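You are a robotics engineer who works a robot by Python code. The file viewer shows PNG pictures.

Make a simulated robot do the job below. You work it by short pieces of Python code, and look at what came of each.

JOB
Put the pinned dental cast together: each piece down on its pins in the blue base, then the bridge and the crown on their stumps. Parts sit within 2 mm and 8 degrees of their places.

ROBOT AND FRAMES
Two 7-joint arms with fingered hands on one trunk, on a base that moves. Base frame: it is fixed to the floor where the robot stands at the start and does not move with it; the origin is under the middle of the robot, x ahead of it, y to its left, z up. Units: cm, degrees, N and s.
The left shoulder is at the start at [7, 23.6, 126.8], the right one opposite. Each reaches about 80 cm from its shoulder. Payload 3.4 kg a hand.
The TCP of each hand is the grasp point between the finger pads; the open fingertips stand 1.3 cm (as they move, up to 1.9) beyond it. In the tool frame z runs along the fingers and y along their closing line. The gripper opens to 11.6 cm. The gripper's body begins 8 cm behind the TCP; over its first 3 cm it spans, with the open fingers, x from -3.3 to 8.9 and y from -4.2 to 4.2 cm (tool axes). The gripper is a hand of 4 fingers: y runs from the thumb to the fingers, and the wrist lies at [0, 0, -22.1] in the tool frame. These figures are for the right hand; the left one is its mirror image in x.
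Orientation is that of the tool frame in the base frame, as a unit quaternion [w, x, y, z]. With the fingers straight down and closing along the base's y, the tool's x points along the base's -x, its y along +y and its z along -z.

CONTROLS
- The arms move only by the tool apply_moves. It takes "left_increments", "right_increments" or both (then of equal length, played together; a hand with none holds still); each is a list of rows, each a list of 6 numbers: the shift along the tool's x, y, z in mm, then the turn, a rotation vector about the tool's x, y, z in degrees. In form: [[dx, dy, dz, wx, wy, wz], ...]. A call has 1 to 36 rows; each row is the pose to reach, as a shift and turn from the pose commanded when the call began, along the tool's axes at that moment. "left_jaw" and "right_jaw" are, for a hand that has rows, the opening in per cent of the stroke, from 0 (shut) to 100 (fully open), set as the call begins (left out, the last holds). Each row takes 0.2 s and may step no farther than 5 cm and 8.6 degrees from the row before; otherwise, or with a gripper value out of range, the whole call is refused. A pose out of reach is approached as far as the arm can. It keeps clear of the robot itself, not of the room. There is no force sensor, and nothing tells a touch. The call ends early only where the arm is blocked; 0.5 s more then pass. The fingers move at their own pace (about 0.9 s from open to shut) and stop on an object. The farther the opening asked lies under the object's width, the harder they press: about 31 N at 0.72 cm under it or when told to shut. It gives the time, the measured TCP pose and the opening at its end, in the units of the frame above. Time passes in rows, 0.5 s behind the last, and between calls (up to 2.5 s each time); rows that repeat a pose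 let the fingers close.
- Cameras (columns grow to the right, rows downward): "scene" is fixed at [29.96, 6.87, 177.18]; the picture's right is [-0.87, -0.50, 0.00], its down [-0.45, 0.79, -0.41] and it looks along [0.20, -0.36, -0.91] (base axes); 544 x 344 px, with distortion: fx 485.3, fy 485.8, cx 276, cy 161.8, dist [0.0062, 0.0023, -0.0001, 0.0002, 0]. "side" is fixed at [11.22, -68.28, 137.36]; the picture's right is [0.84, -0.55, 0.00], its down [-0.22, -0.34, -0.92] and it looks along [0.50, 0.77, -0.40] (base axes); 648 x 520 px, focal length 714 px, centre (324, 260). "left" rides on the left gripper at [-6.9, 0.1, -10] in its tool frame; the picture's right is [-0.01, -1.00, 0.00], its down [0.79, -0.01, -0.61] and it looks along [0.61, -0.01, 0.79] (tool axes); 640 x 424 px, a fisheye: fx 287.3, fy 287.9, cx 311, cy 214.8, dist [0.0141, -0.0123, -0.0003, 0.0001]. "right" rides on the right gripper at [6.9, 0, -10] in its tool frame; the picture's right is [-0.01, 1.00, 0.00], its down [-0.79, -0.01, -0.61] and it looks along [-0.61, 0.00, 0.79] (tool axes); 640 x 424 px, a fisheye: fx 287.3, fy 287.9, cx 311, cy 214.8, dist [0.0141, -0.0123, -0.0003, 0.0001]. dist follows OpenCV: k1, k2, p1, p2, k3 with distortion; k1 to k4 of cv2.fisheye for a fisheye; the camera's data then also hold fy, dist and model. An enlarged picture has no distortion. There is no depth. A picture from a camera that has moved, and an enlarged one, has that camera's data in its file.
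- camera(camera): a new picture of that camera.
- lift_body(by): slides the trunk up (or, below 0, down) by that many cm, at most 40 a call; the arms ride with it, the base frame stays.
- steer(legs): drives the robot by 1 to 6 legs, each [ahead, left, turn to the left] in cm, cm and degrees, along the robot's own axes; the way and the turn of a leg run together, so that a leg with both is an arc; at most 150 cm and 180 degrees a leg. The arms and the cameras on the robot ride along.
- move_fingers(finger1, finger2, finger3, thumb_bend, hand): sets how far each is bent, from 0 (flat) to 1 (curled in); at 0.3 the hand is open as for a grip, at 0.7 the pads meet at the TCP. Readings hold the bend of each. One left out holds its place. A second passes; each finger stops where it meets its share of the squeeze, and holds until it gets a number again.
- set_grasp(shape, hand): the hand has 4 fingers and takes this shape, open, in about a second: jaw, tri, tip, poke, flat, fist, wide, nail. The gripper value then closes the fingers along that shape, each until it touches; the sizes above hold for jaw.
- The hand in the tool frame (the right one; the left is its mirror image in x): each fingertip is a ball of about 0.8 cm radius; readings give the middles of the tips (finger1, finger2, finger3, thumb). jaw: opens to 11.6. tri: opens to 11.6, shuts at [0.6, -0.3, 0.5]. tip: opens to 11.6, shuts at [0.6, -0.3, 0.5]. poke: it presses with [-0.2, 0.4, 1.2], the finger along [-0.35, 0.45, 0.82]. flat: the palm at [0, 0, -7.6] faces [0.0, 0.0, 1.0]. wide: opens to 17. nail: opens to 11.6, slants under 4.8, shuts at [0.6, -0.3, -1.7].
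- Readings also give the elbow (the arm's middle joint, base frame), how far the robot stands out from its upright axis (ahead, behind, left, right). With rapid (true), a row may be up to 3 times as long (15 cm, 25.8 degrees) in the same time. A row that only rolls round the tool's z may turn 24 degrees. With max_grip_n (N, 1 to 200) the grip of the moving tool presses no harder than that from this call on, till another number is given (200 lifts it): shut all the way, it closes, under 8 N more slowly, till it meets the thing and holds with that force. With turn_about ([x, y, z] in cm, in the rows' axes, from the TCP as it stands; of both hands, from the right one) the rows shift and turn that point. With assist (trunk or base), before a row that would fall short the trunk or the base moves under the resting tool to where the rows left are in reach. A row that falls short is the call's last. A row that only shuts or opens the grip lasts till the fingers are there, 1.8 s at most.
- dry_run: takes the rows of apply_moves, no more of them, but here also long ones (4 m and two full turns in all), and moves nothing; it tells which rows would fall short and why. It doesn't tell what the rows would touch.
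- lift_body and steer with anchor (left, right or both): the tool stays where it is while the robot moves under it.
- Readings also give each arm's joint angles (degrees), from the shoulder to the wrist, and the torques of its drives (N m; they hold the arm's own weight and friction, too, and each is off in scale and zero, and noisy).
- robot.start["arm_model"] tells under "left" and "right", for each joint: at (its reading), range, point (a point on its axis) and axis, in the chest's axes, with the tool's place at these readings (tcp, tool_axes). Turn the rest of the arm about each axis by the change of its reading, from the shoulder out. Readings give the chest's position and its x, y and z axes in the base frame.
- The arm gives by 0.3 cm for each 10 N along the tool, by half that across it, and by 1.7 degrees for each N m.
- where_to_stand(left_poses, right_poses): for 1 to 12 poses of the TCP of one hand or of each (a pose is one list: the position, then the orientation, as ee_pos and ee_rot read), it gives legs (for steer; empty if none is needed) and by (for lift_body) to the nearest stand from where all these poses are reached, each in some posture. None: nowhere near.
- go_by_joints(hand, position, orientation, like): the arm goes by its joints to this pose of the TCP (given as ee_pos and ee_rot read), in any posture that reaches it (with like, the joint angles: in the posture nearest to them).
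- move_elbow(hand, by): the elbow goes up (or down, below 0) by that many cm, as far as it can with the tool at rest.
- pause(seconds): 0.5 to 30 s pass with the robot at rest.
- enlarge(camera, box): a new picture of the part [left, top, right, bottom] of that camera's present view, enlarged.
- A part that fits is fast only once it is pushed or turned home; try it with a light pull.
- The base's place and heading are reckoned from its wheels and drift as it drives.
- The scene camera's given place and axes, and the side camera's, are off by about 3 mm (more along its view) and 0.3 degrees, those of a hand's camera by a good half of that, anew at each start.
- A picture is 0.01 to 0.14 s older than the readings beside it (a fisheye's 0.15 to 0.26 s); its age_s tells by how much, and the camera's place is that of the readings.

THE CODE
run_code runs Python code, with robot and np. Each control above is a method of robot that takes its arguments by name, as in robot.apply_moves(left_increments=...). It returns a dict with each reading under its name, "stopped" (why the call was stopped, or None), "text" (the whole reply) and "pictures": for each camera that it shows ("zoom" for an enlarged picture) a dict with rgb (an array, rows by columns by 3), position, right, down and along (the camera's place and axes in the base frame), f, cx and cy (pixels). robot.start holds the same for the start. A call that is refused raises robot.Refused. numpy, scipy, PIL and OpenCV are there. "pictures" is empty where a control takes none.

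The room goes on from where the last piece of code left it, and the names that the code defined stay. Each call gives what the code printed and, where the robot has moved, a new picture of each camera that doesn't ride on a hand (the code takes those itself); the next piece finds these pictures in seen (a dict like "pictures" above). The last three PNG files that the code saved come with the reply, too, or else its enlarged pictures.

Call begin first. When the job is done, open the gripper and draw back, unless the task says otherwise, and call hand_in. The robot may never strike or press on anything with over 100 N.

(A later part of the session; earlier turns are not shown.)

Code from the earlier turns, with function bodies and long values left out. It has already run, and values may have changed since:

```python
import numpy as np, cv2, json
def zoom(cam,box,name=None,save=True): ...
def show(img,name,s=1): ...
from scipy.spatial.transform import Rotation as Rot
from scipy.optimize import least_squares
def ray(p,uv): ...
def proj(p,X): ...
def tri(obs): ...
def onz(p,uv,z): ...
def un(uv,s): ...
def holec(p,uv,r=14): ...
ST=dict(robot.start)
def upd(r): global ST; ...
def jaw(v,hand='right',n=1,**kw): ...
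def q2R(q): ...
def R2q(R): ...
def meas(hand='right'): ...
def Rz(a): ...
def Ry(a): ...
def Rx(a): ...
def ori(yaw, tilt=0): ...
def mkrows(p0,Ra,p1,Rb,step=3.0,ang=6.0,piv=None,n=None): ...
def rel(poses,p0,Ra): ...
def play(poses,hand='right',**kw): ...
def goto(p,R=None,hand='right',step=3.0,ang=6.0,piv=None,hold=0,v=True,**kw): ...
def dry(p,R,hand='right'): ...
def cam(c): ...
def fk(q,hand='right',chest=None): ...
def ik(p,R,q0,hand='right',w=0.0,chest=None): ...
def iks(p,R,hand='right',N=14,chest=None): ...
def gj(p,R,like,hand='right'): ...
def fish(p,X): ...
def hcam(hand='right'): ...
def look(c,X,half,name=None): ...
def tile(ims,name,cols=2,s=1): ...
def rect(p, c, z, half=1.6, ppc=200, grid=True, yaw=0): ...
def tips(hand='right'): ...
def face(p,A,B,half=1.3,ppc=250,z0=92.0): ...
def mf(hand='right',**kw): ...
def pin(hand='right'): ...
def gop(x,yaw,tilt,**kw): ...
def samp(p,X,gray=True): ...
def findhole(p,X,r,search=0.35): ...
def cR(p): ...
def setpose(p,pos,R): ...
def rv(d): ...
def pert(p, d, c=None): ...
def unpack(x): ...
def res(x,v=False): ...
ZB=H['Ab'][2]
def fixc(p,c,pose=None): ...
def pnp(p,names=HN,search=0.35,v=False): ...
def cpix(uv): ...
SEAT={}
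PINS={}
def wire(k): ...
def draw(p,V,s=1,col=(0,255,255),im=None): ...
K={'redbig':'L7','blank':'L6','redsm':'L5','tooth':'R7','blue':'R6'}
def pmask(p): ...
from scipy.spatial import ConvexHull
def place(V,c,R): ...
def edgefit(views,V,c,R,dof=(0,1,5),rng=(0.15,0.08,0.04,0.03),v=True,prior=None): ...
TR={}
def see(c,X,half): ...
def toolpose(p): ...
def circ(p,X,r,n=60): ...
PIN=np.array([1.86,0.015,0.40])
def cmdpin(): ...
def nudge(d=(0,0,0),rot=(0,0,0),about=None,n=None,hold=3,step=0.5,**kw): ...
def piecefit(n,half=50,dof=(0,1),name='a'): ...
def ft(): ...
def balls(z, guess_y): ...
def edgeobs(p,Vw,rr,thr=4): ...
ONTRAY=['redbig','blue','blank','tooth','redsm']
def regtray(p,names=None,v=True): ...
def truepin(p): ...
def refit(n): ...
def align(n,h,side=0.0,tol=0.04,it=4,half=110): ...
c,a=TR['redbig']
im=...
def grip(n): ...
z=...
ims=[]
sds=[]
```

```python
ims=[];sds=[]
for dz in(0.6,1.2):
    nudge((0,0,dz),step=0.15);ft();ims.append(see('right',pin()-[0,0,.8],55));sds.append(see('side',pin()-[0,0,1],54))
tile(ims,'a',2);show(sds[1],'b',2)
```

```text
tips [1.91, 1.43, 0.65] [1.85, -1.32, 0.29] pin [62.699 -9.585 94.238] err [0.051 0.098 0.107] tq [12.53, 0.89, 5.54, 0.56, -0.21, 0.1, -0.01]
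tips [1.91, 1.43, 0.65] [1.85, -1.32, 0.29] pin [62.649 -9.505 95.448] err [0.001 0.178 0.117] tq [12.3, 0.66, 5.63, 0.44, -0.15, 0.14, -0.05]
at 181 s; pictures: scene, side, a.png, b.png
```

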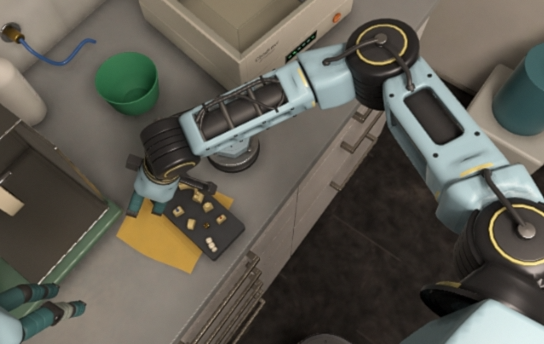

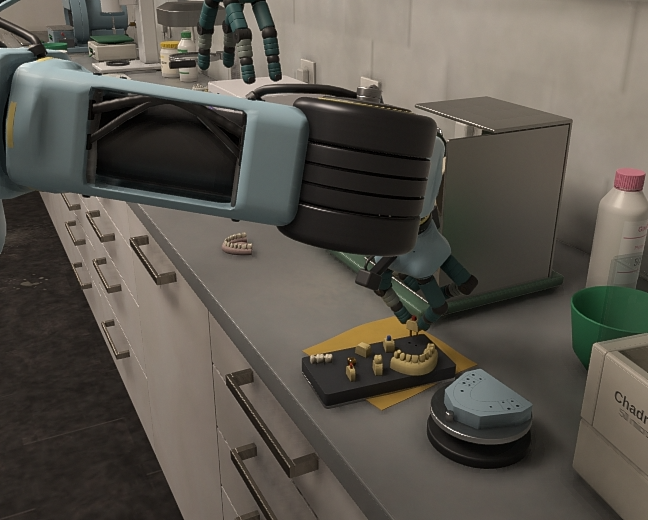

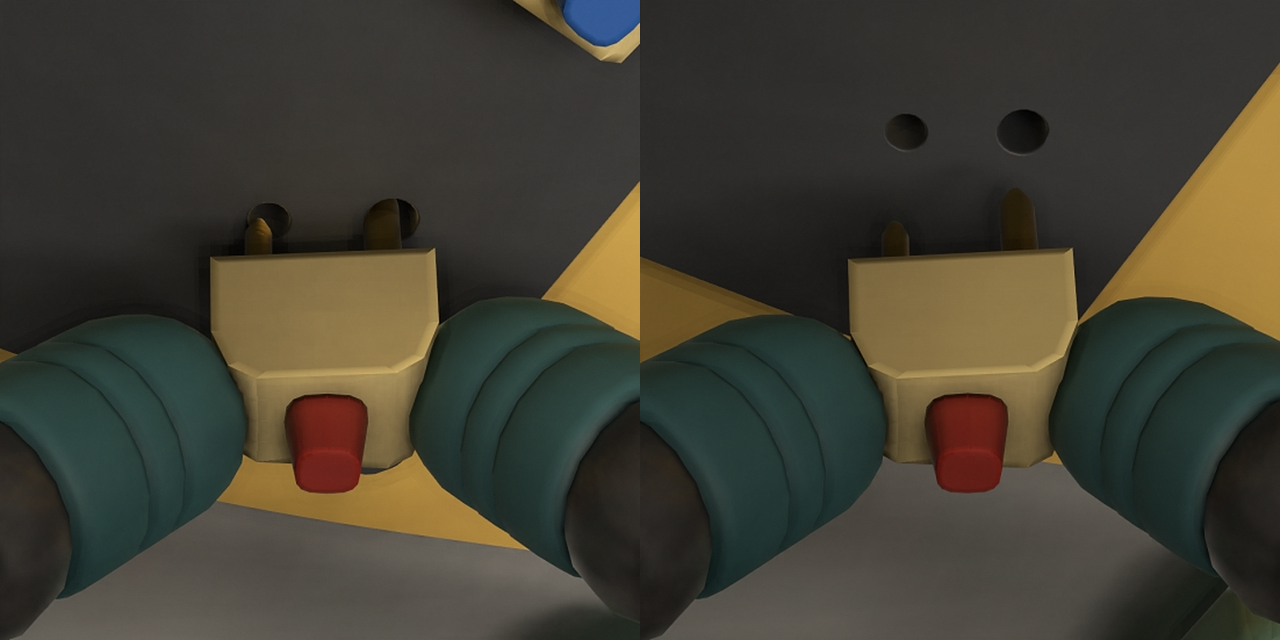

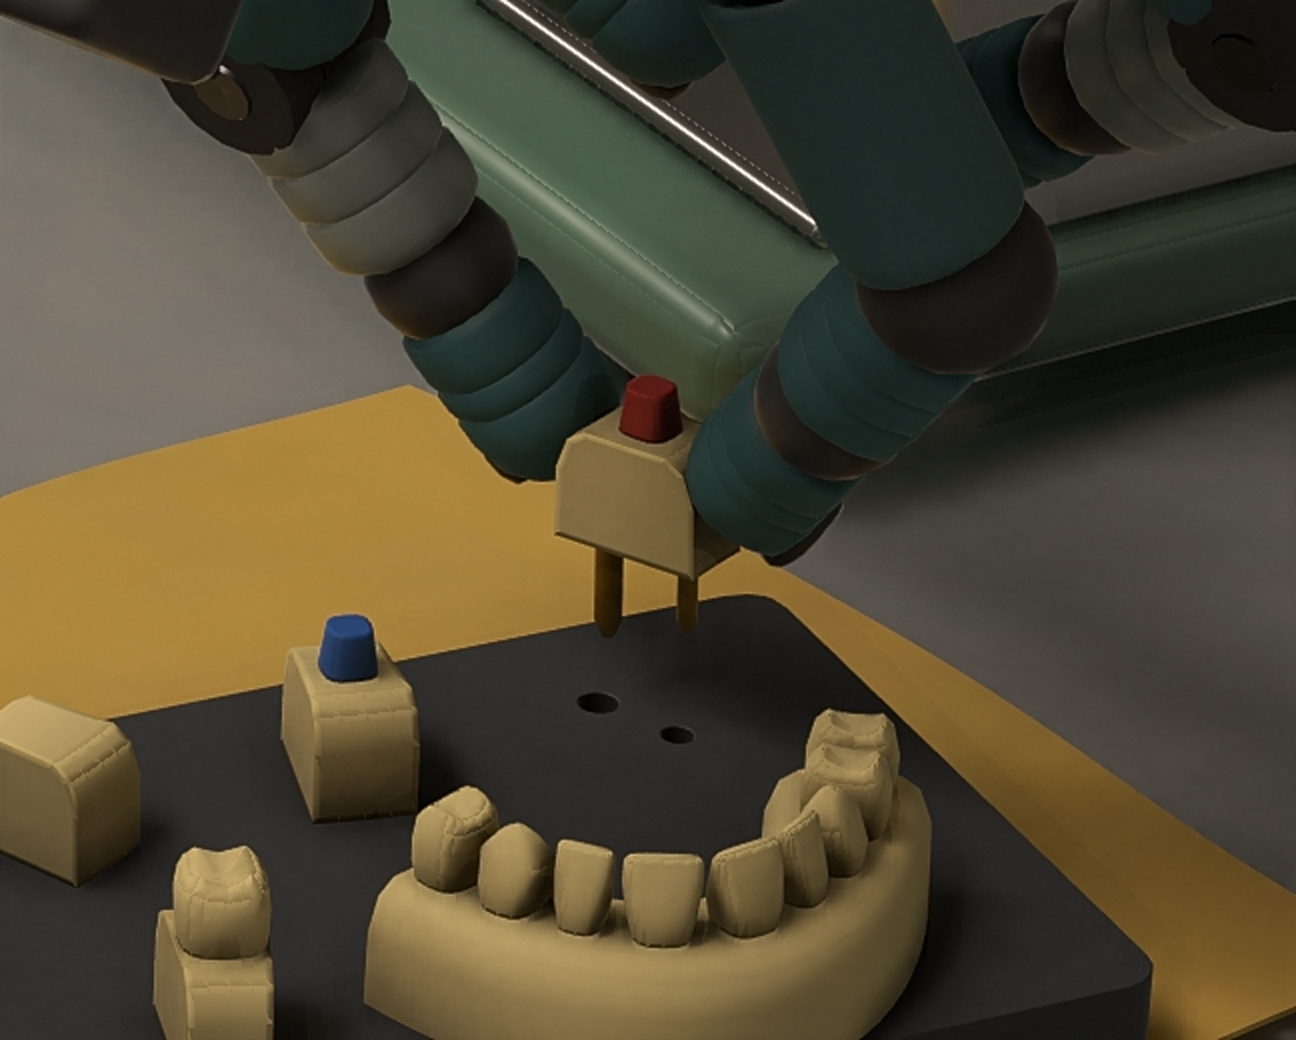

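```python
ONTRAY.remove('redbig')
nudge((0,0,4.5),step=1.0,hold=0)
cs,as_=SEAT['L7']
gop(cs+[0,0,4.6],as_-90,20,step=1.5,v=False);gop(cs+[0,0,2.9],as_-90,20,step=0.5,hold=3)
def views(X,hw=90,zw=50):
    w,det=pnp(see('right',np.array([58.8,-25.5,ZB])*0.55+0.45*X,hw),v=True)
    z=setpose(see('right',X,zw),w['position'],cR(w));return z,see('side',X,54),w
z,sd,w=views(pin()-[0,0,1.5]);ft()
show(z,'a',2);show(sd,'b',2);show(w,'c',1)
```

```text
right at [ 61.95 -22.69  99.22] err [ 0.007 -0.087  0.082] [ 0.157  0.064 -0.064] q [82.9, 65.3, -95.8, 102.6, 72.2, -62.3, -53.0]
pnp 12 rms 0.034 [-0.006  0.083 -0.033 -0.065  0.086  0.039]
tips [1.91, 1.43, 0.65] [1.85, -1.32, 0.29] pin [ 60.343 -22.814  98.209] err [ 0.006 -0.082  0.083] tq [9.67, 0.62, 5.68, 0.19, -0.14, 0.18, -0.04]
at 186 s; pictures: scene, side, a.png, b.png, c.png
```

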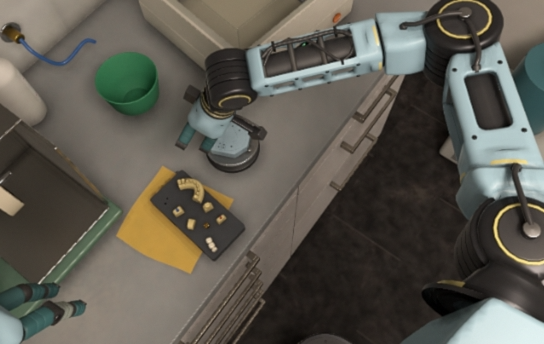

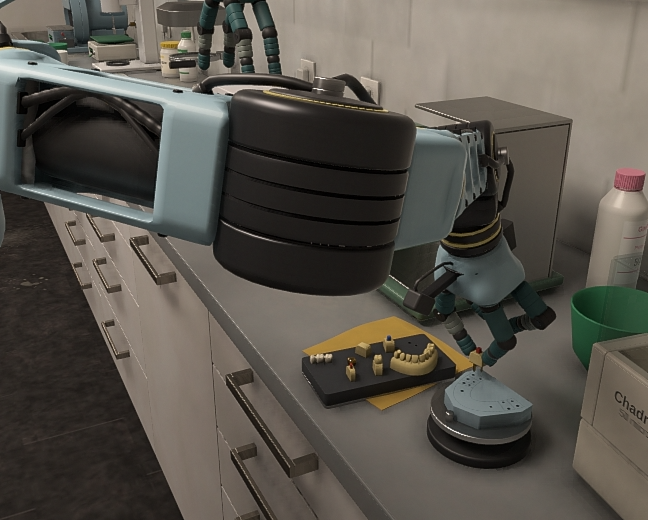

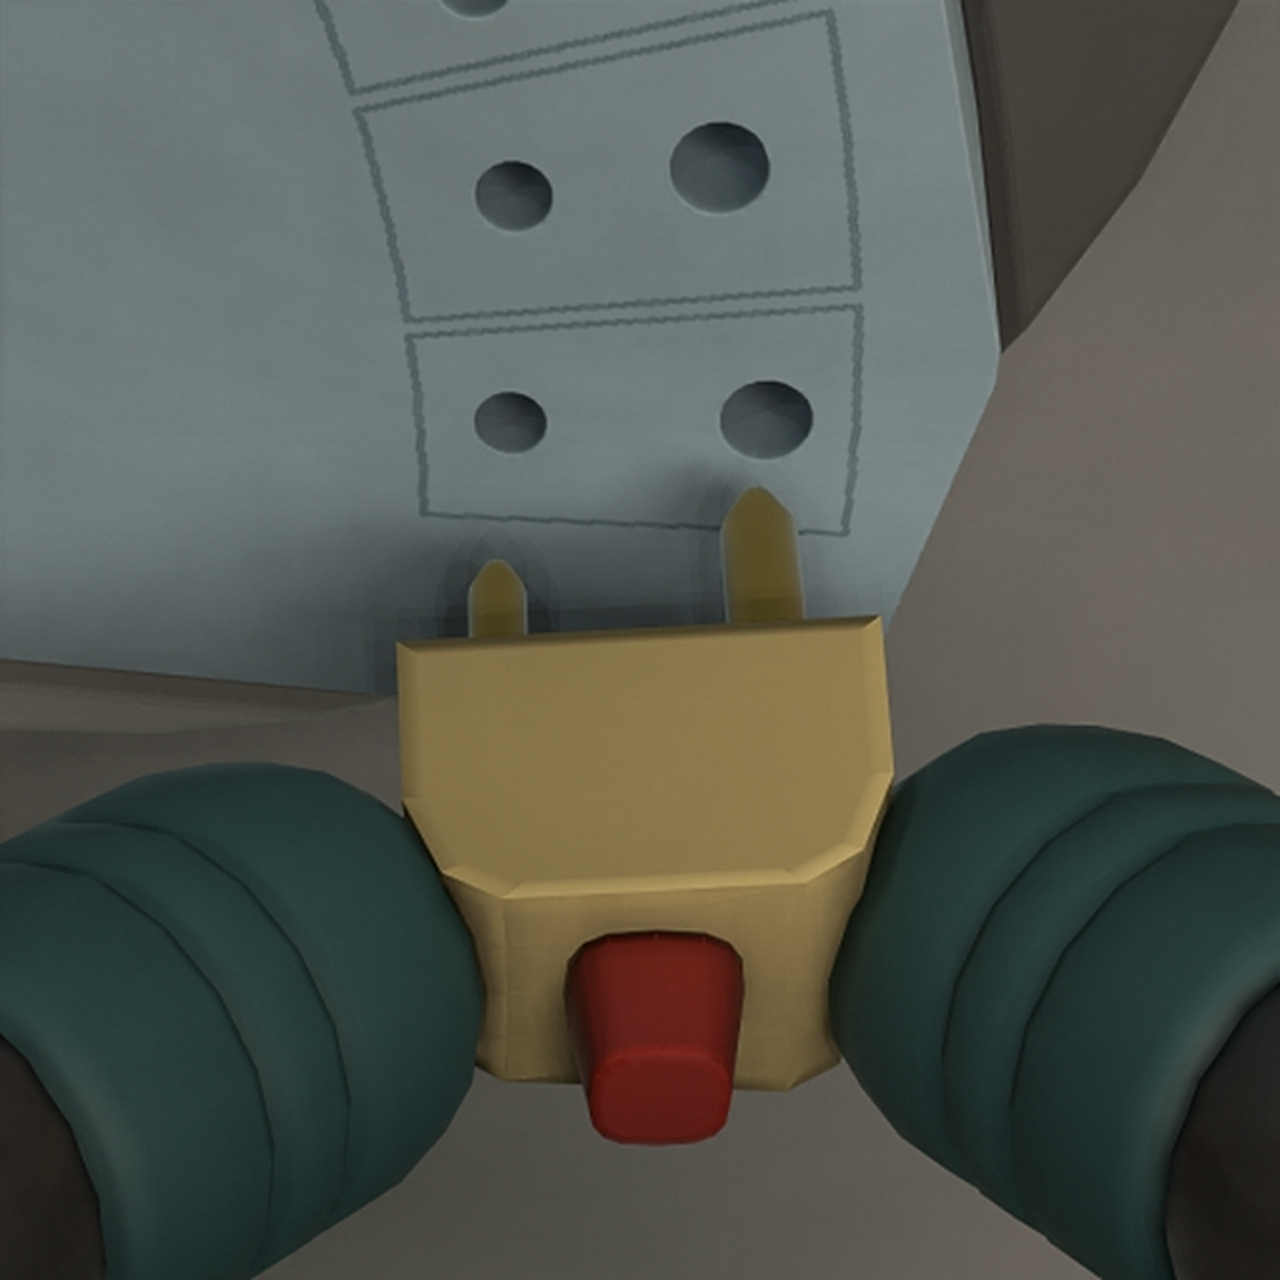

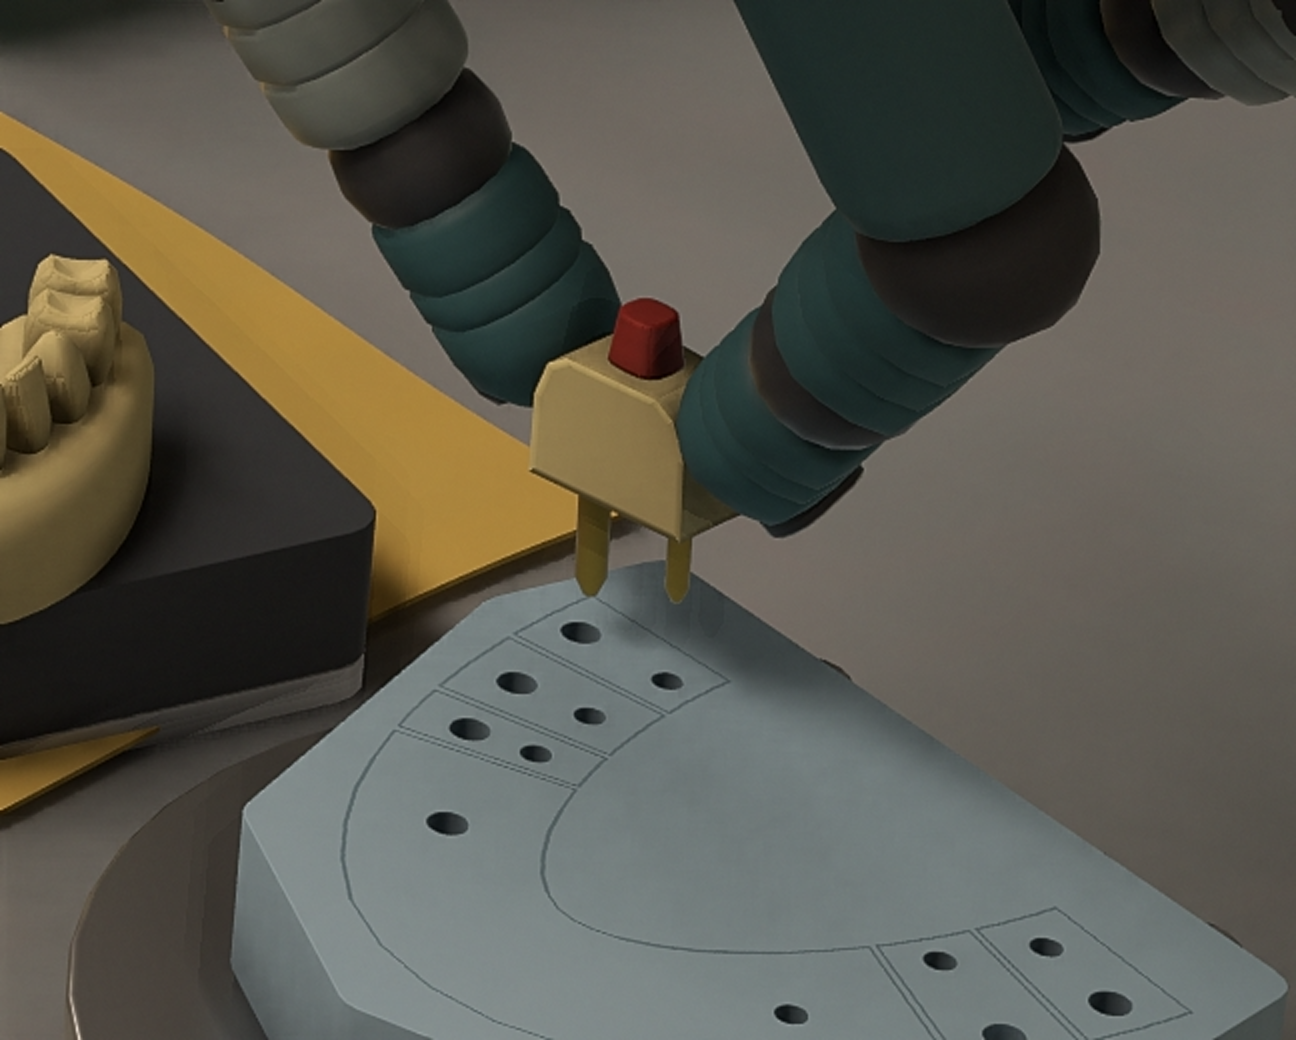

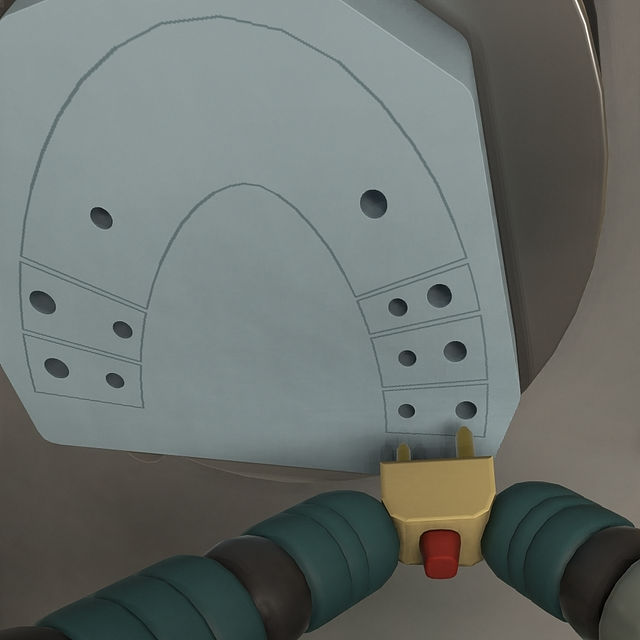

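```python
pts={'long':((758,492),(591,594)),'short':((497,565),(676,599)),'co':((880,616),(529,469)),'ci':((397,642),(681,539)),'top':((661,1098),(648,306))}
T={}
for n,(u1,u2) in pts.items():
    T[n],e=tri([(z,un(u1,2)),(sd,un(u2,2))]);print(n,T[n],e,Rz(as_).T@(T[n]-cs))
PL=[1.3,0.95];PR=[0.15,0.11]
def pinmodel(k,PL=PL,PR=PR):
    t=np.linspace(0,2*np.pi,16,endpoint=False);C=np.stack([np.cos(t),np.sin(t),0*t],-1);out=[]
    for b,L,r in zip(PINS[k],PL,PR):
        out.append(np.concatenate([b+C*r,b+C*r-[0,0,L-0.22],b+C*0.045-[0,0,L]]))
    return out
def inside(uv,poly,m=0): return cv2.pointPolygonTest(poly.astype(np.float32),(float(uv[0]),float(uv[1])),True)>m
def heldobs(p,parts,c,R,rr,zmin):
    obs=[];hh,ww=p['rgb'].shape[:2];im=cv2.GaussianBlur(p['rgb'].astype(np.float32),(0,0),0.7)
    ppc=p['f']/((c-p['position'])@p['along']);polys=[]
    for V in parts:
        uv=proj(p,place(V,c,R));polys.append(uv[ConvexHull(uv).vertices])
    for j,V in enumerate(parts):
        uv=proj(p,place(V,c,R));hv=ConvexHull(uv).vertices;cen=uv.mean(0)
        for a,b in zip(hv,np.roll(hv,-1)):
            L=np.linalg.norm(uv[b]-uv[a]);nn=(uv[b]-uv[a])[::-1]*[1,-1]/L
            if nn@(uv[a]-cen)<0: nn=-nn
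            m=max(1,int(L/ppc/0.04))
            for t in (np.arange(m)+.5)/m:
                X=V[a]*(1-t)+V[b]*t;Xw=R@X+c;u=proj(p,Xw)
                if Xw[2]<zmin or not(rr*ppc+3<u[0]<ww-rr*ppc-3 and rr*ppc+3<u[1]<hh-rr*ppc-3): continue
                if any(inside(u,q,-0.03*ppc) for i,q in enumerate(polys) if i!=j): continue
                ss=np.arange(-rr*ppc-1,rr*ppc+1.01,0.25);q=(u+ss[:,None]*nn).astype(np.float32)[None]
                g=cv2.remap(im,q[...,0],q[...,1],cv2.INTER_CUBIC)[0];y=g[:,0]-g[:,2];dy=-(y[4:]-y[:-4]);i=np.argmax(dy)
                fing=(g[-1,1]-g[-1,0])/(g[-1].sum()+10)>0.06
                if dy[i]>5 and 0<i<len(dy)-1 and not fing: obs.append((X,u+ss[i+2]*nn,nn/ppc,j))
    return obs
def heldfit(vs,k,c,R,rng=(0.15,0.08,0.04,0.03),v=True,parts=None,prior=(0.3,5)):
    parts=[wire(k).reshape(-1,3)]+pinmodel(k) if parts is None else parts;c0,R0_=np.array(c,float),R;d=np.zeros(6)
    for rr in rng:
        O=[]
        for p in vs:
            o=heldobs(p,parts,c,R,rr,ZB+0.02)
            if o: O.append((p,*[np.array(a) for a in zip(*o)]))
        sg=rr/3
        def err(d): return [((proj(p,place(X,c0+d[:3],rv(d[3:])@R0_))-U)*N).sum(1) for p,X,U,N,J in O]
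        def f(d):
            e=np.concatenate(err(d))/sg;return np.r_[np.sign(e)*np.sqrt(np.log1p(e*e))*0.5,d/([prior[0]]*3+[prior[1]]*3)]
        d=least_squares(f,d,x_scale=[.1]*3+[3]*3).x;c,R=c0+d[:3],rv(d[3:])@R0_
    if v: print('heldfit',[[(int((J==j).sum()),round(float(np.median(e[J==j])),3) if (J==j).any() else None) for j in range(len(parts))] for e,(p,X,U,N,J) in zip(err(d),O)],'med',np.median(np.abs(np.concatenate(err(d)))).round(4))
    return c,R
def drawheld(p,k,c,R,s=2,parts=None):
    im=draw(p,place(wire(k),c,R),s) if parts is None else None
    for V in (pinmodel(k) if parts is None else parts):
        W=place(V,c,R);im=draw(p,W[ConvexHull(proj(p,W)).vertices][None],s,(255,0,255),im)
    return im
def report(k,c,R):
    cs,a=SEAT[k];S=Rz(a);e=np.degrees(Rot.from_matrix(S.T@R).as_rotvec())
    tipsw=place(PINS[k]-np.c_[np.zeros((2,2)),PL],c,R);dt=(tipsw-place(PINS[k],cs,S))@S
    print('seat frame: bottom',S.T@(c-cs),'rot',e,'long tip',dt[0],'short tip',dt[1]);return S.T@(c-cs),e,dt
hc_,hR=heldfit([z,sd],'L7',truepin(z)-[0,0,1.15],Rz(as_));report('L7',hc_,hR)
for n in T: print(n,hR.T@(T[n]-hc_))
show(drawheld(z,'L7',hc_,hR),'a');show(drawheld(sd,'L7',hc_,hR,4)[500:1400,800:1700],'b')
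```

```text
long [ 60.333 -22.267  95.628] [0.008, 0.008] [ 0.462 -0.037  0.402]
short [ 60.357 -23.263  96.104] [0.0, 0.0] [-0.532  0.028  0.878]
co [ 59.768 -21.926  96.959] [0.006, 0.006] [0.853 0.495 1.733]
ci [ 59.95  -23.616  97.048] [0.005, 0.005] [-0.847  0.464  1.822]
top [ 60.256 -22.674  98.841] [0.008, 0.008] [0.064 0.075 3.615]
heldfit [[(72, -0.003), (27, 0.005), (14, 0.013)], [(32, 0.005), (29, 0.01), (35, 0.013)]] med 0.0057
seat frame: bottom [-0.013  0.046  1.81 ] rot [-0.092  1.65  -1.96 ] long tip [-0.051  0.028  0.496] short tip [-0.04   0.062  0.875]
long [ 0.518 -0.064 -1.394]
short [-0.491 -0.034 -0.947]
co [ 0.852  0.478 -0.051]
ci [-0.848  0.389 -0.012]
top [0.024 0.028 1.806]
at 186 s; pictures: a.png, b.png
```

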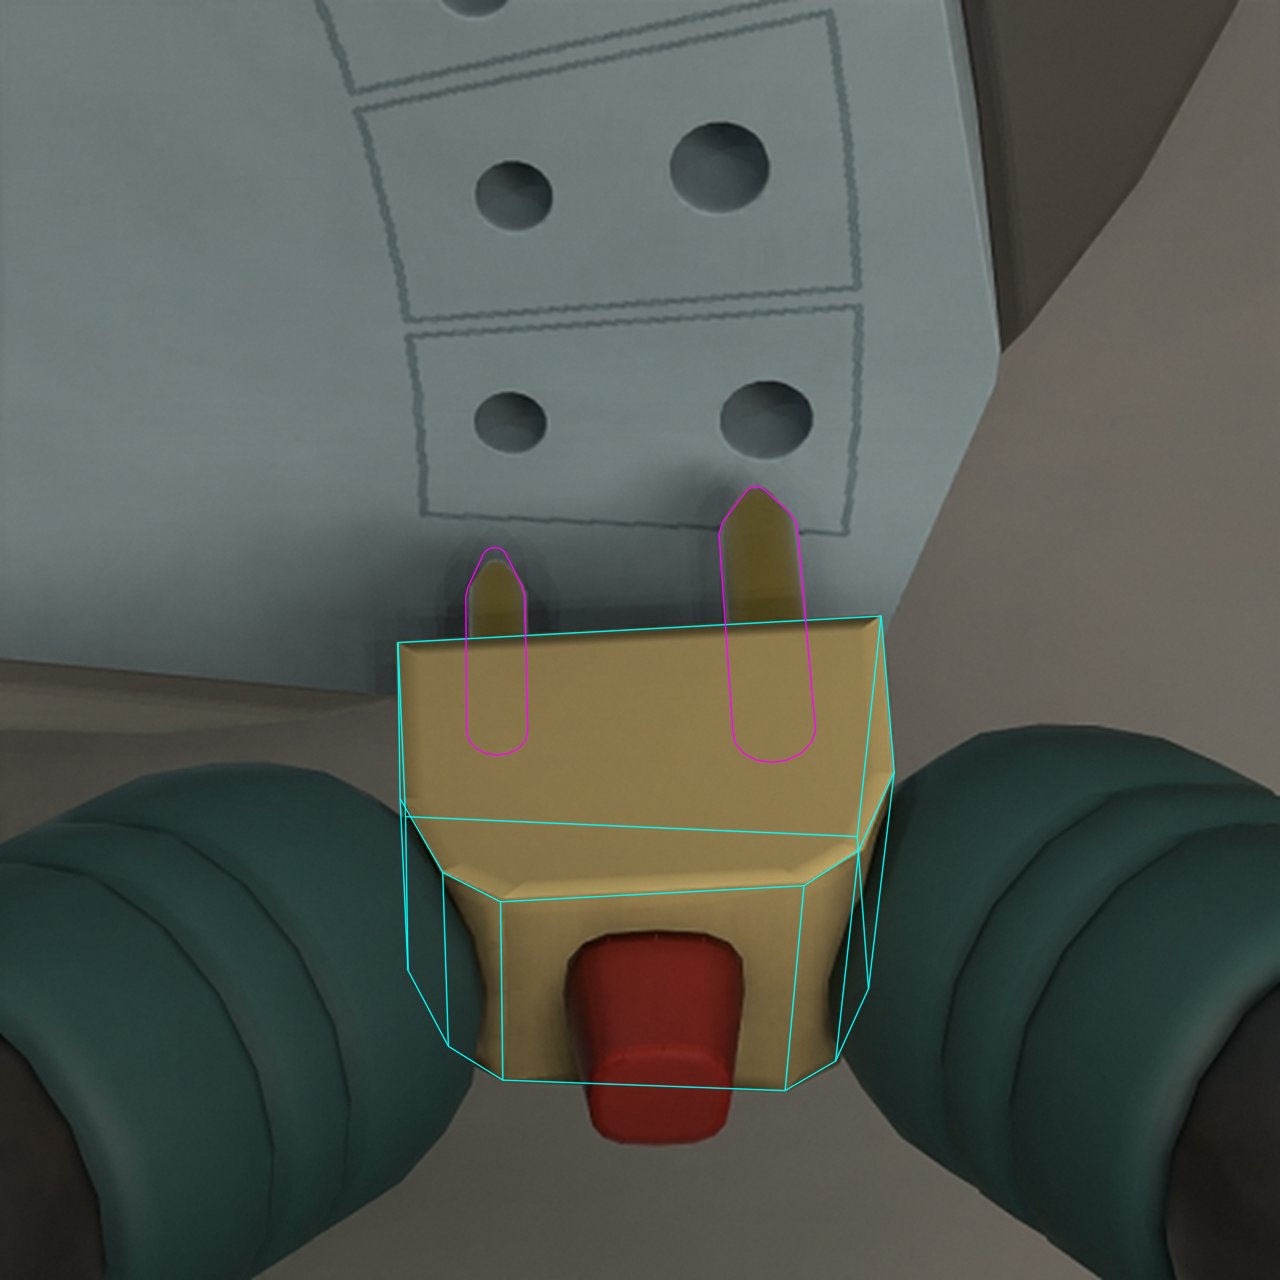

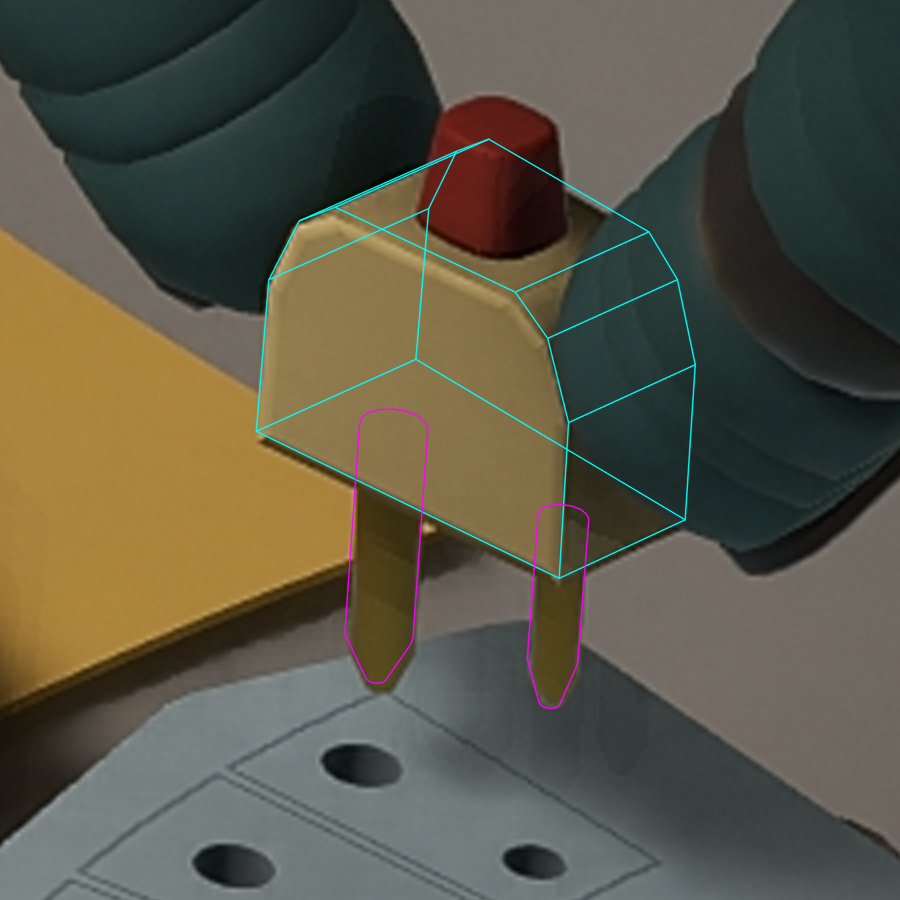

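```python
PM=dict(L=[1.38,0.94],r=[0.143,0.103],cone=[0.24,0.2],rt=[0.045,0.04])
def pinmodel(k):
    t=np.linspace(0,2*np.pi,16,endpoint=False);C=np.stack([np.cos(t),np.sin(t),0*t],-1);out=[]
    for j,b in enumerate(PINS[k]):
        out.append(np.concatenate([b+C*PM['r'][j],b+C*PM['r'][j]-[0,0,PM['L'][j]-PM['cone'][j]],b+C*PM['rt'][j]-[0,0,PM['L'][j]]]))
    return out
def heldobs(p,parts,c,R,rr,zmin):
    obs=[];hh,ww=p['rgb'].shape[:2];im=cv2.GaussianBlur(p['rgb'].astype(np.float32),(0,0),0.6)
    ppc=p['f']/((c-p['position'])@p['along']);polys=[]
    for V in parts:
        uv=proj(p,place(V,c,R));polys.append(uv[ConvexHull(uv).vertices])
    for j,V in enumerate(parts):
        uv=proj(p,place(V,c,R));hv=ConvexHull(uv).vertices;cen=uv.mean(0)
        for a,b in zip(hv,np.roll(hv,-1)):
            L=np.linalg.norm(uv[b]-uv[a]);nn=(uv[b]-uv[a])[::-1]*[1,-1]/L
            if nn@(uv[a]-cen)<0: nn=-nn
            m=max(1,int(L/ppc/0.04))
            for t in (np.arange(m)+.5)/m:
                X=V[a]*(1-t)+V[b]*t;Xw=R@X+c;u=proj(p,Xw)
                if Xw[2]<zmin or not(rr*ppc+4<u[0]<ww-rr*ppc-4 and rr*ppc+4<u[1]<hh-rr*ppc-4): continue
                if any(inside(u,q,-0.03*ppc) for i,q in enumerate(polys) if i!=j): continue
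                ss=np.arange(-rr*ppc-2,rr*ppc+2.01,0.25);q=(u+ss[:,None]*nn).astype(np.float32)[None]
                g=cv2.remap(im,q[...,0],q[...,1],cv2.INTER_CUBIC)[0]
                ch=lambda x:(x[...,0]-x[...,2])/(x.sum(-1)+15)
                y=ch(g);dy=-(y[6:]-y[:-6]);i=np.argmax(dy)
                fing=(g[-1,1]-g[-1,0])/(g[-1].sum()+10)>0.06
                if dy[i]<0.025 or i==0 or i==len(dy)-1 or fing or y[-1]>0.11: continue
                # refine: strongest colour step within 1.5 px
                dg=np.linalg.norm(g[4:]-g[:-4],axis=1);k=i+1;lo,hi=max(0,k-3),min(len(dg),k+7);k=lo+np.argmax(dg[lo:hi])
                obs.append((X,u+ss[k+2]*nn,nn/ppc,j,(a,b,t)))
    return obs
def heldfit(vs,k,c,R,rng=(0.15,0.08,0.04,0.03),v=True,parts=None,prior=(0.3,5)):
    parts=[wire(k).reshape(-1,3)]+pinmodel(k) if parts is None else parts;c0,R0_=np.array(c,float),R;d=np.zeros(6)
    for rr in rng:
        O=[]
        for p in vs:
            o=heldobs(p,parts,c,R,rr,ZB+0.02)
            if o: O.append((p,*[np.array(a) for a in list(zip(*o))[:4]]))
        sg=rr/3
        def err(d): return [((proj(p,place(X,c0+d[:3],rv(d[3:])@R0_))-U)*N).sum(1) for p,X,U,N,J in O]
        def f(d):
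            e=np.concatenate(err(d))/sg;return np.r_[np.sign(e)*np.sqrt(np.log1p(e*e))*0.5,d/([prior[0]]*3+[prior[1]]*3)]
        d=least_squares(f,d,x_scale=[.1]*3+[3]*3).x;c,R=c0+d[:3],rv(d[3:])@R0_
    if v: print('heldfit',[[(int((J==j).sum()),round(float(np.median(e[J==j])),3) if (J==j).any() else None) for j in range(len(parts))] for e,(p,X,U,N,J) in zip(err(d),O)],'med',np.median(np.abs(np.concatenate(err(d)))).round(4))
    return c,R
def allparts(k): return [wire(k).reshape(-1,3)]+pinmodel(k)
for it in range(3):
    hc_,hR=heldfit([z,sd],'L7',hc_,hR)
    O=[(p,heldobs(p,allparts('L7'),hc_,hR,0.05,0)) for p in(z,sd)]
    def f(x):
        PM.update(L=x[6:8],r=x[8:10],cone=x[10:12],rt=x[12:14]);V=allparts('L7');e=[]
        for p,o in O:
            X=np.array([V[j][a]*(1-t)+V[j][b]*t for _,_,_,j,(a,b,t) in o]);U=np.array([q[1] for q in o]);N=np.array([q[2] for q in o])
            e.append(((proj(p,place(X,hc_+x[:3],rv(x[3:6])@hR))-U)*N).sum(1))
        return np.concatenate(e)
    s=least_squares(f,np.r_[np.zeros(6),PM['L'],PM['r'],PM['cone'],PM['rt']],loss='cauchy',f_scale=0.01,x_scale=[.1]*3+[3]*3+[.1]*8);f(s.x);hc_,hR=hc_+s.x[:3],rv(s.x[3:6])@hR;print(PM)
PL=list(PM['L']);report('L7',hc_,hR)
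for n in T: print(n,hR.T@(T[n]-hc_))
tile([drawheld(z,'L7',hc_,hR)[350:1250,200:1100],drawheld(sd,'L7',hc_,hR,4)[500:1400,800:1700]],'a')
```

```text
heldfit [[(77, -0.002), (28, 0.004), (16, 0.008)], [(32, -0.019), (31, 0.003), (34, 0.003)]] med 0.0073
{'L': array([1.343, 0.9  ]), 'r': array([0.137, 0.098]), 'cone': array([0.182, 0.111]), 'rt': array([0.045, 0.042])}
heldfit [[(77, -0.001), (27, 0.001), (17, 0.003)], [(33, -0.01), (31, -0.002), (33, -0.002)]] med 0.0046
{'L': array([1.343, 0.921]), 'r': array([0.138, 0.097]), 'cone': array([0.183, 0.125]), 'rt': array([0.042, 0.017])}
heldfit [[(77, -0.001), (27, 0.003), (18, 0.004)], [(32, -0.01), (31, -0.001), (34, -0.001)]] med 0.0045
{'L': array([1.34 , 0.923]), 'r': array([0.138, 0.098]), 'cone': array([0.18 , 0.132]), 'rt': array([0.045, 0.012])}
seat frame: bottom [-0.009  0.015  1.771] rot [-0.767  1.438 -2.022] long tip [-0.043 -0.02   0.419] short tip [-0.032  0.021  0.86 ]
long [ 0.507 -0.017 -1.357]
short [-0.5    0.007 -0.905]
co [ 0.845  0.51  -0.009]
ci [-0.854  0.418  0.036]
top [0.025 0.037 1.846]
at 186 s; pictures: a.png
```

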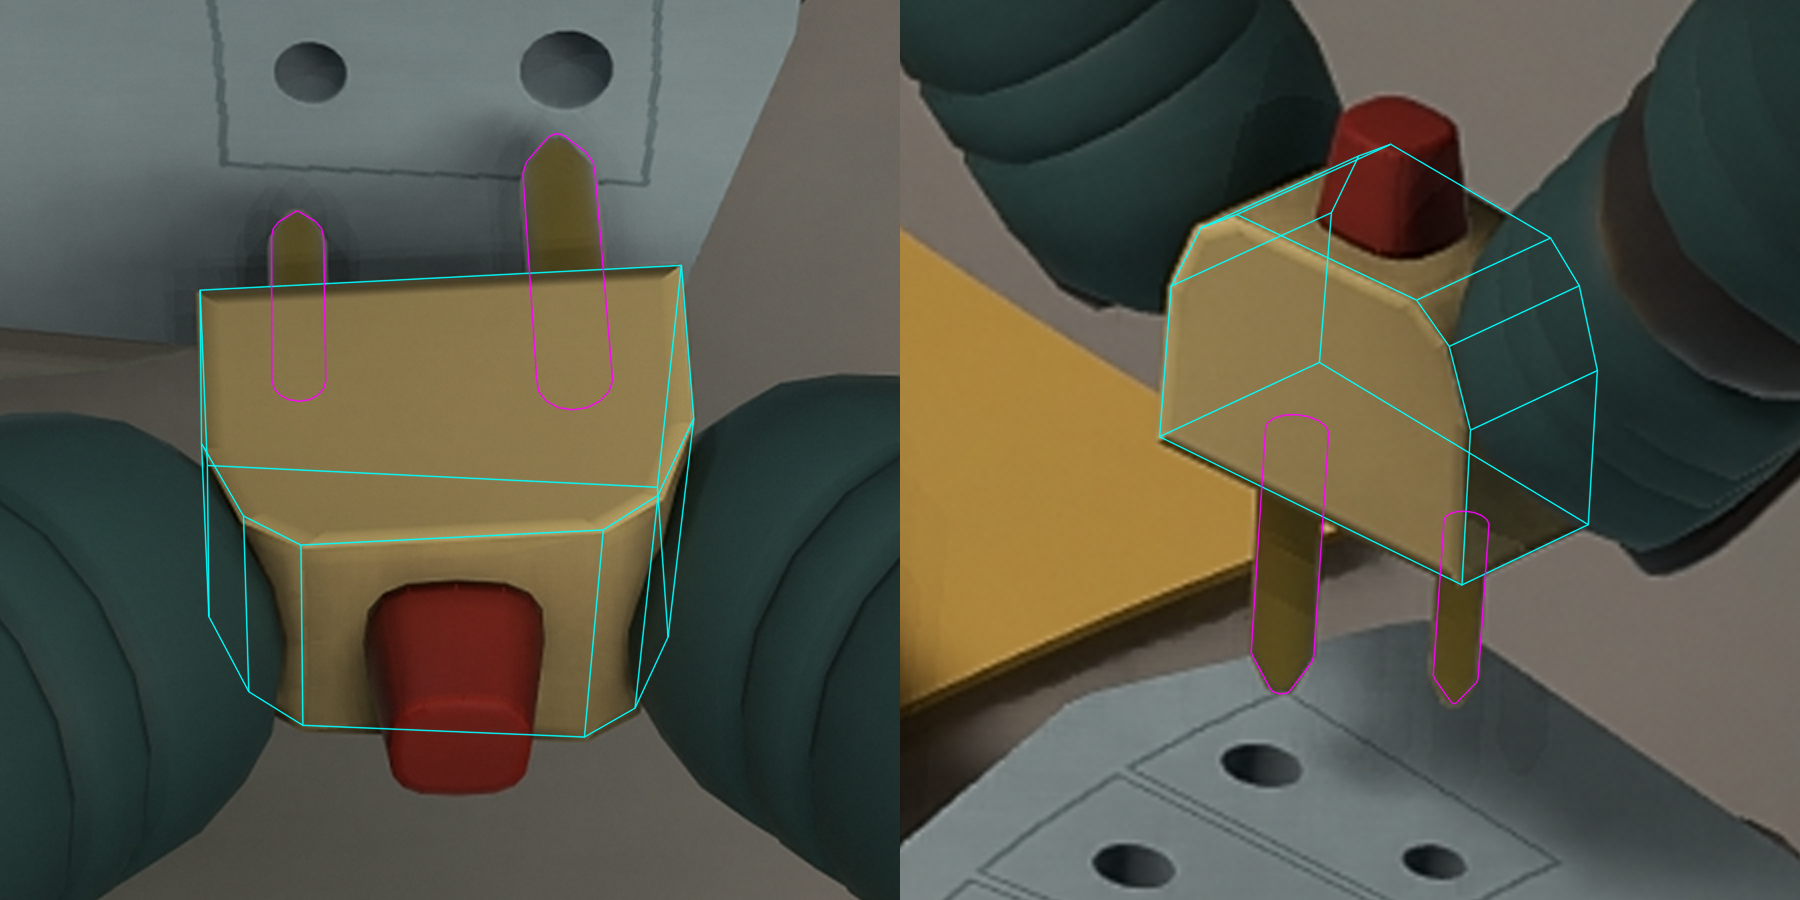

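```python
PM.update(L=[1.35,0.91],r=[0.139,0.099],cone=[0.18,0.14],rt=[0.045,0.035]);PL=PM['L']
tp,tR=toolpose(z);INH=(tR.T@(hc_-tp),tR.T@hR)
def views(X,hw=90,zw=50,v=False):
    w,det=pnp(see('right',np.array([58.8,-25.5,ZB])*0.55+0.45*X,hw),v=v)
    if len(det)<4: print('only',len(det),'holes')
    z=setpose(see('right',X,zw),w['position'],cR(w));return z,see('side',X,54),w
def track(k,v=False,rng=(0.1,0.05,0.03),prior=(0.2,3)):
    global INH,z,sd,w,hc_,hR
    tp,tR=meas();z,sd,w=views(tp+tR@INH[0]+[0,0,.1]);tp,tR=toolpose(z)
    c0,R0_=tp+tR@INH[0],tR@INH[1];hc_,hR=heldfit([z,sd],k,c0,R0_,rng,v,prior=prior)
    S=Rz(SEAT[k][1]);print('slip',S.T@(hc_-c0),np.degrees(Rot.from_matrix(S.T@hR@R0_.T@S).as_rotvec()),'tq',ST['right_joint torques'][2],ST['right_joint torques'][5],end=' | ')
    INH=(tR.T@(hc_-tp),tR.T@hR);return report(k,hc_,hR)
def pics(k,name='a',parts=None):
    u=((proj(sd,hc_)+.5)*4).astype(int);u=np.clip(u,450,[2592-450,2080-450])
    tile([drawheld(z,k,hc_,hR,1.406,parts),drawheld(sd,k,hc_,hR,4,parts)[u[1]-450:u[1]+450,u[0]-450:u[0]+450]],name)
def correct(k,h,rot=True,gain=1.0,ref=1.0):
    # bring the bottom to height h over the seat; ref: depth under the bottom of the point that is centred
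    cs,a=SEAT[k];S=Rz(a);r=np.degrees(Rot.from_matrix(S@hR.T).as_rotvec()) if rot else np.zeros(3)
    X=hc_+hR@[0,0,-ref];d=cs+[0,0,h-ref]-X;d[:2]*=gain
    nudge(d,r,about=cmdpin()+(X-truepin(z)),step=0.15)
correct('L7',1.55);track('L7')
correct('L7',1.48);track('L7');pics('L7')
```

```text
slip [-0.003  0.018  0.011] [ 1.681  0.046 -0.169] tq 5.61 0.24 | seat frame: bottom [ 0.041 -0.009  1.559] rot [ 1.678  0.079 -0.268] long tip [0.04  0.028 0.209] short tip [0.04 0.02 0.65]
slip [-0.001 -0.022 -0.007] [-1.805 -0.106 -0.482] tq 5.68 0.23 | seat frame: bottom [0.073 0.049 1.52 ] rot [-1.657 -0.213 -0.226] long tip [0.078 0.008 0.172] short tip [0.076 0.025 0.608]
at 188 s; pictures: scene, side, a.png
```

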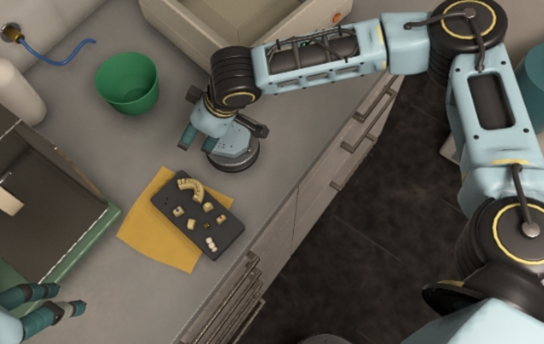

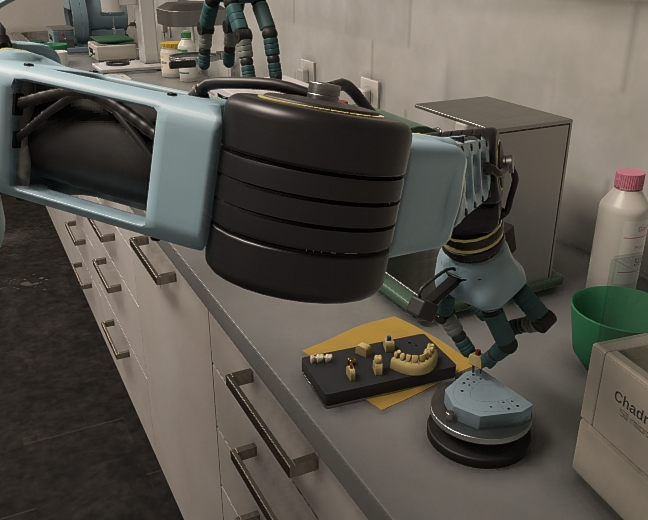

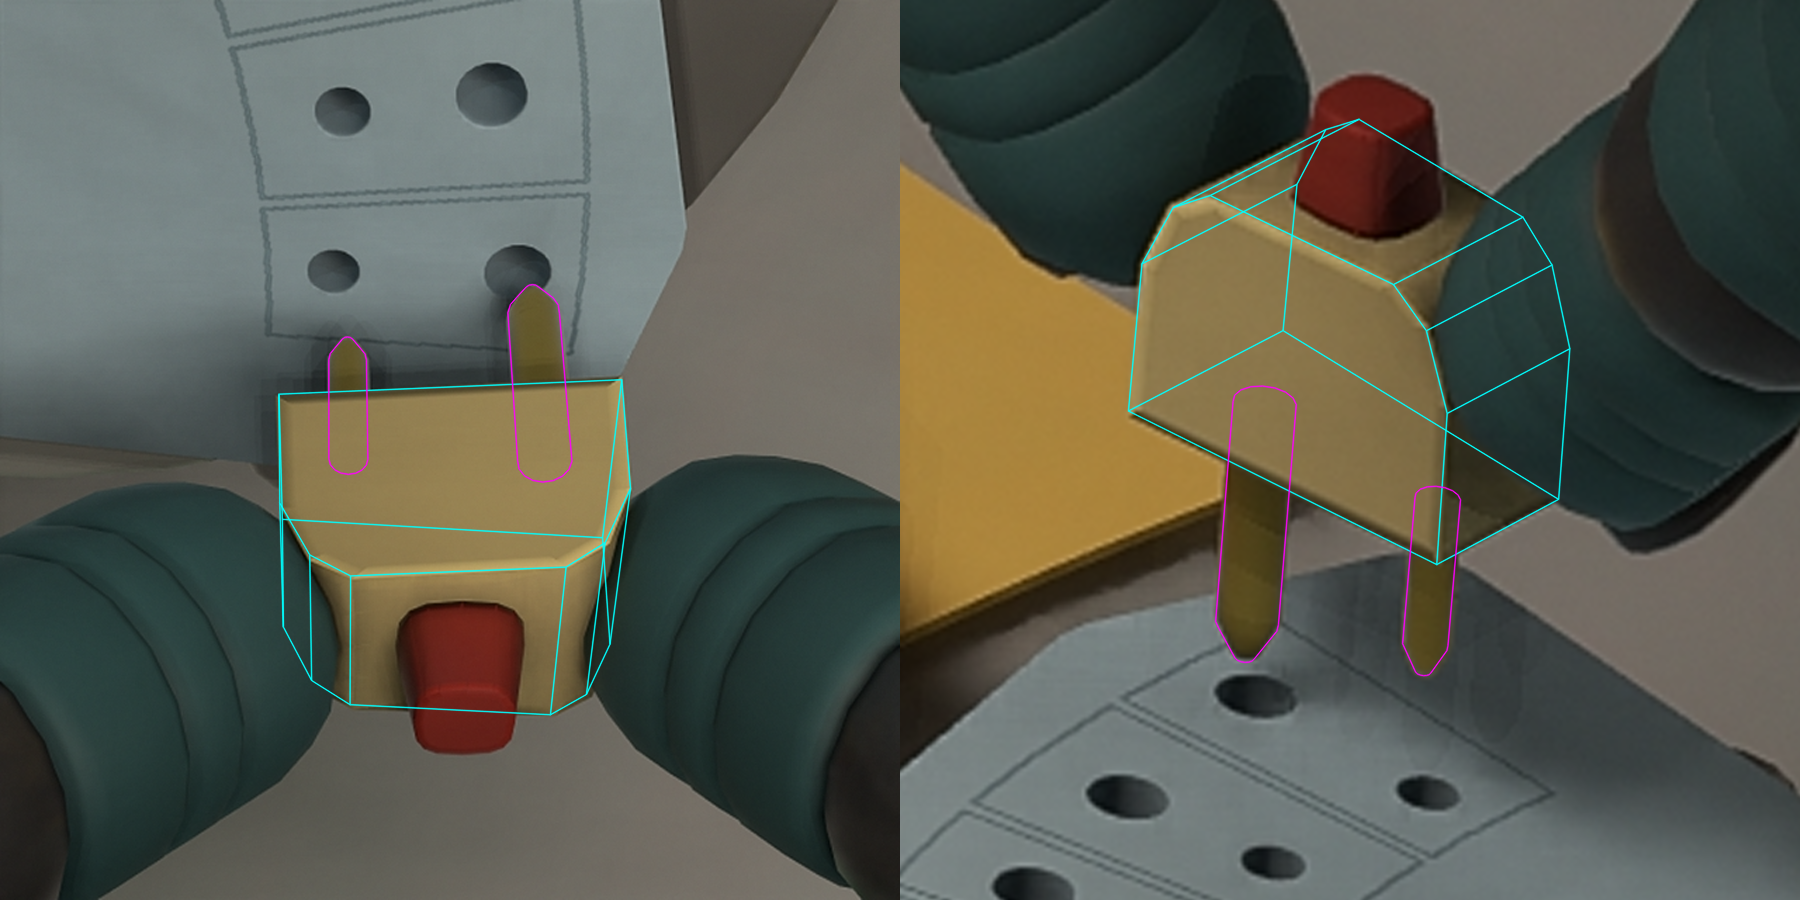

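```python
def roll(k,deg,ref=1.0):
    X=hc_+hR@[0,0,-ref];nudge((0,0,0),Rz(SEAT[k][1])@[deg,0,0],about=cmdpin()+(X-truepin(z)))
roll('L7',1.0);track('L7',prior=(0.1,1))
correct('L7',1.42,rot=False);track('L7',prior=(0.1,1))
correct('L7',1.2,rot=False,gain=0.7);b,e,dt=track('L7',prior=(0.1,1));pics('L7')
```

```text
slip [0.001 0.015 0.006] [ 0.289 -0.088  0.097] tq 5.65 0.13 | seat frame: bottom [0.115 0.    1.422] rot [-0.818 -0.214 -0.107] long tip [ 0.12  -0.02   0.074] short tip [ 0.119 -0.012  0.51 ]
slip [-0.002 -0.014 -0.004] [-0.286  0.064 -0.272] tq 5.61 0.2 | seat frame: bottom [-0.059  0.037  1.455] rot [-0.786 -0.062 -0.367] long tip [-0.058  0.015  0.106] short tip [-0.058  0.028  0.545]
slip [ 0.002  0.    -0.009] [0.565 0.21  0.651] tq 5.67 0.21 | seat frame: bottom [-0.016  0.053  1.202] rot [-0.249  0.167  0.281] long tip [-0.019  0.05  -0.149] short tip [-0.018  0.047  0.294]
at 191 s; pictures: scene, side, a.png
```

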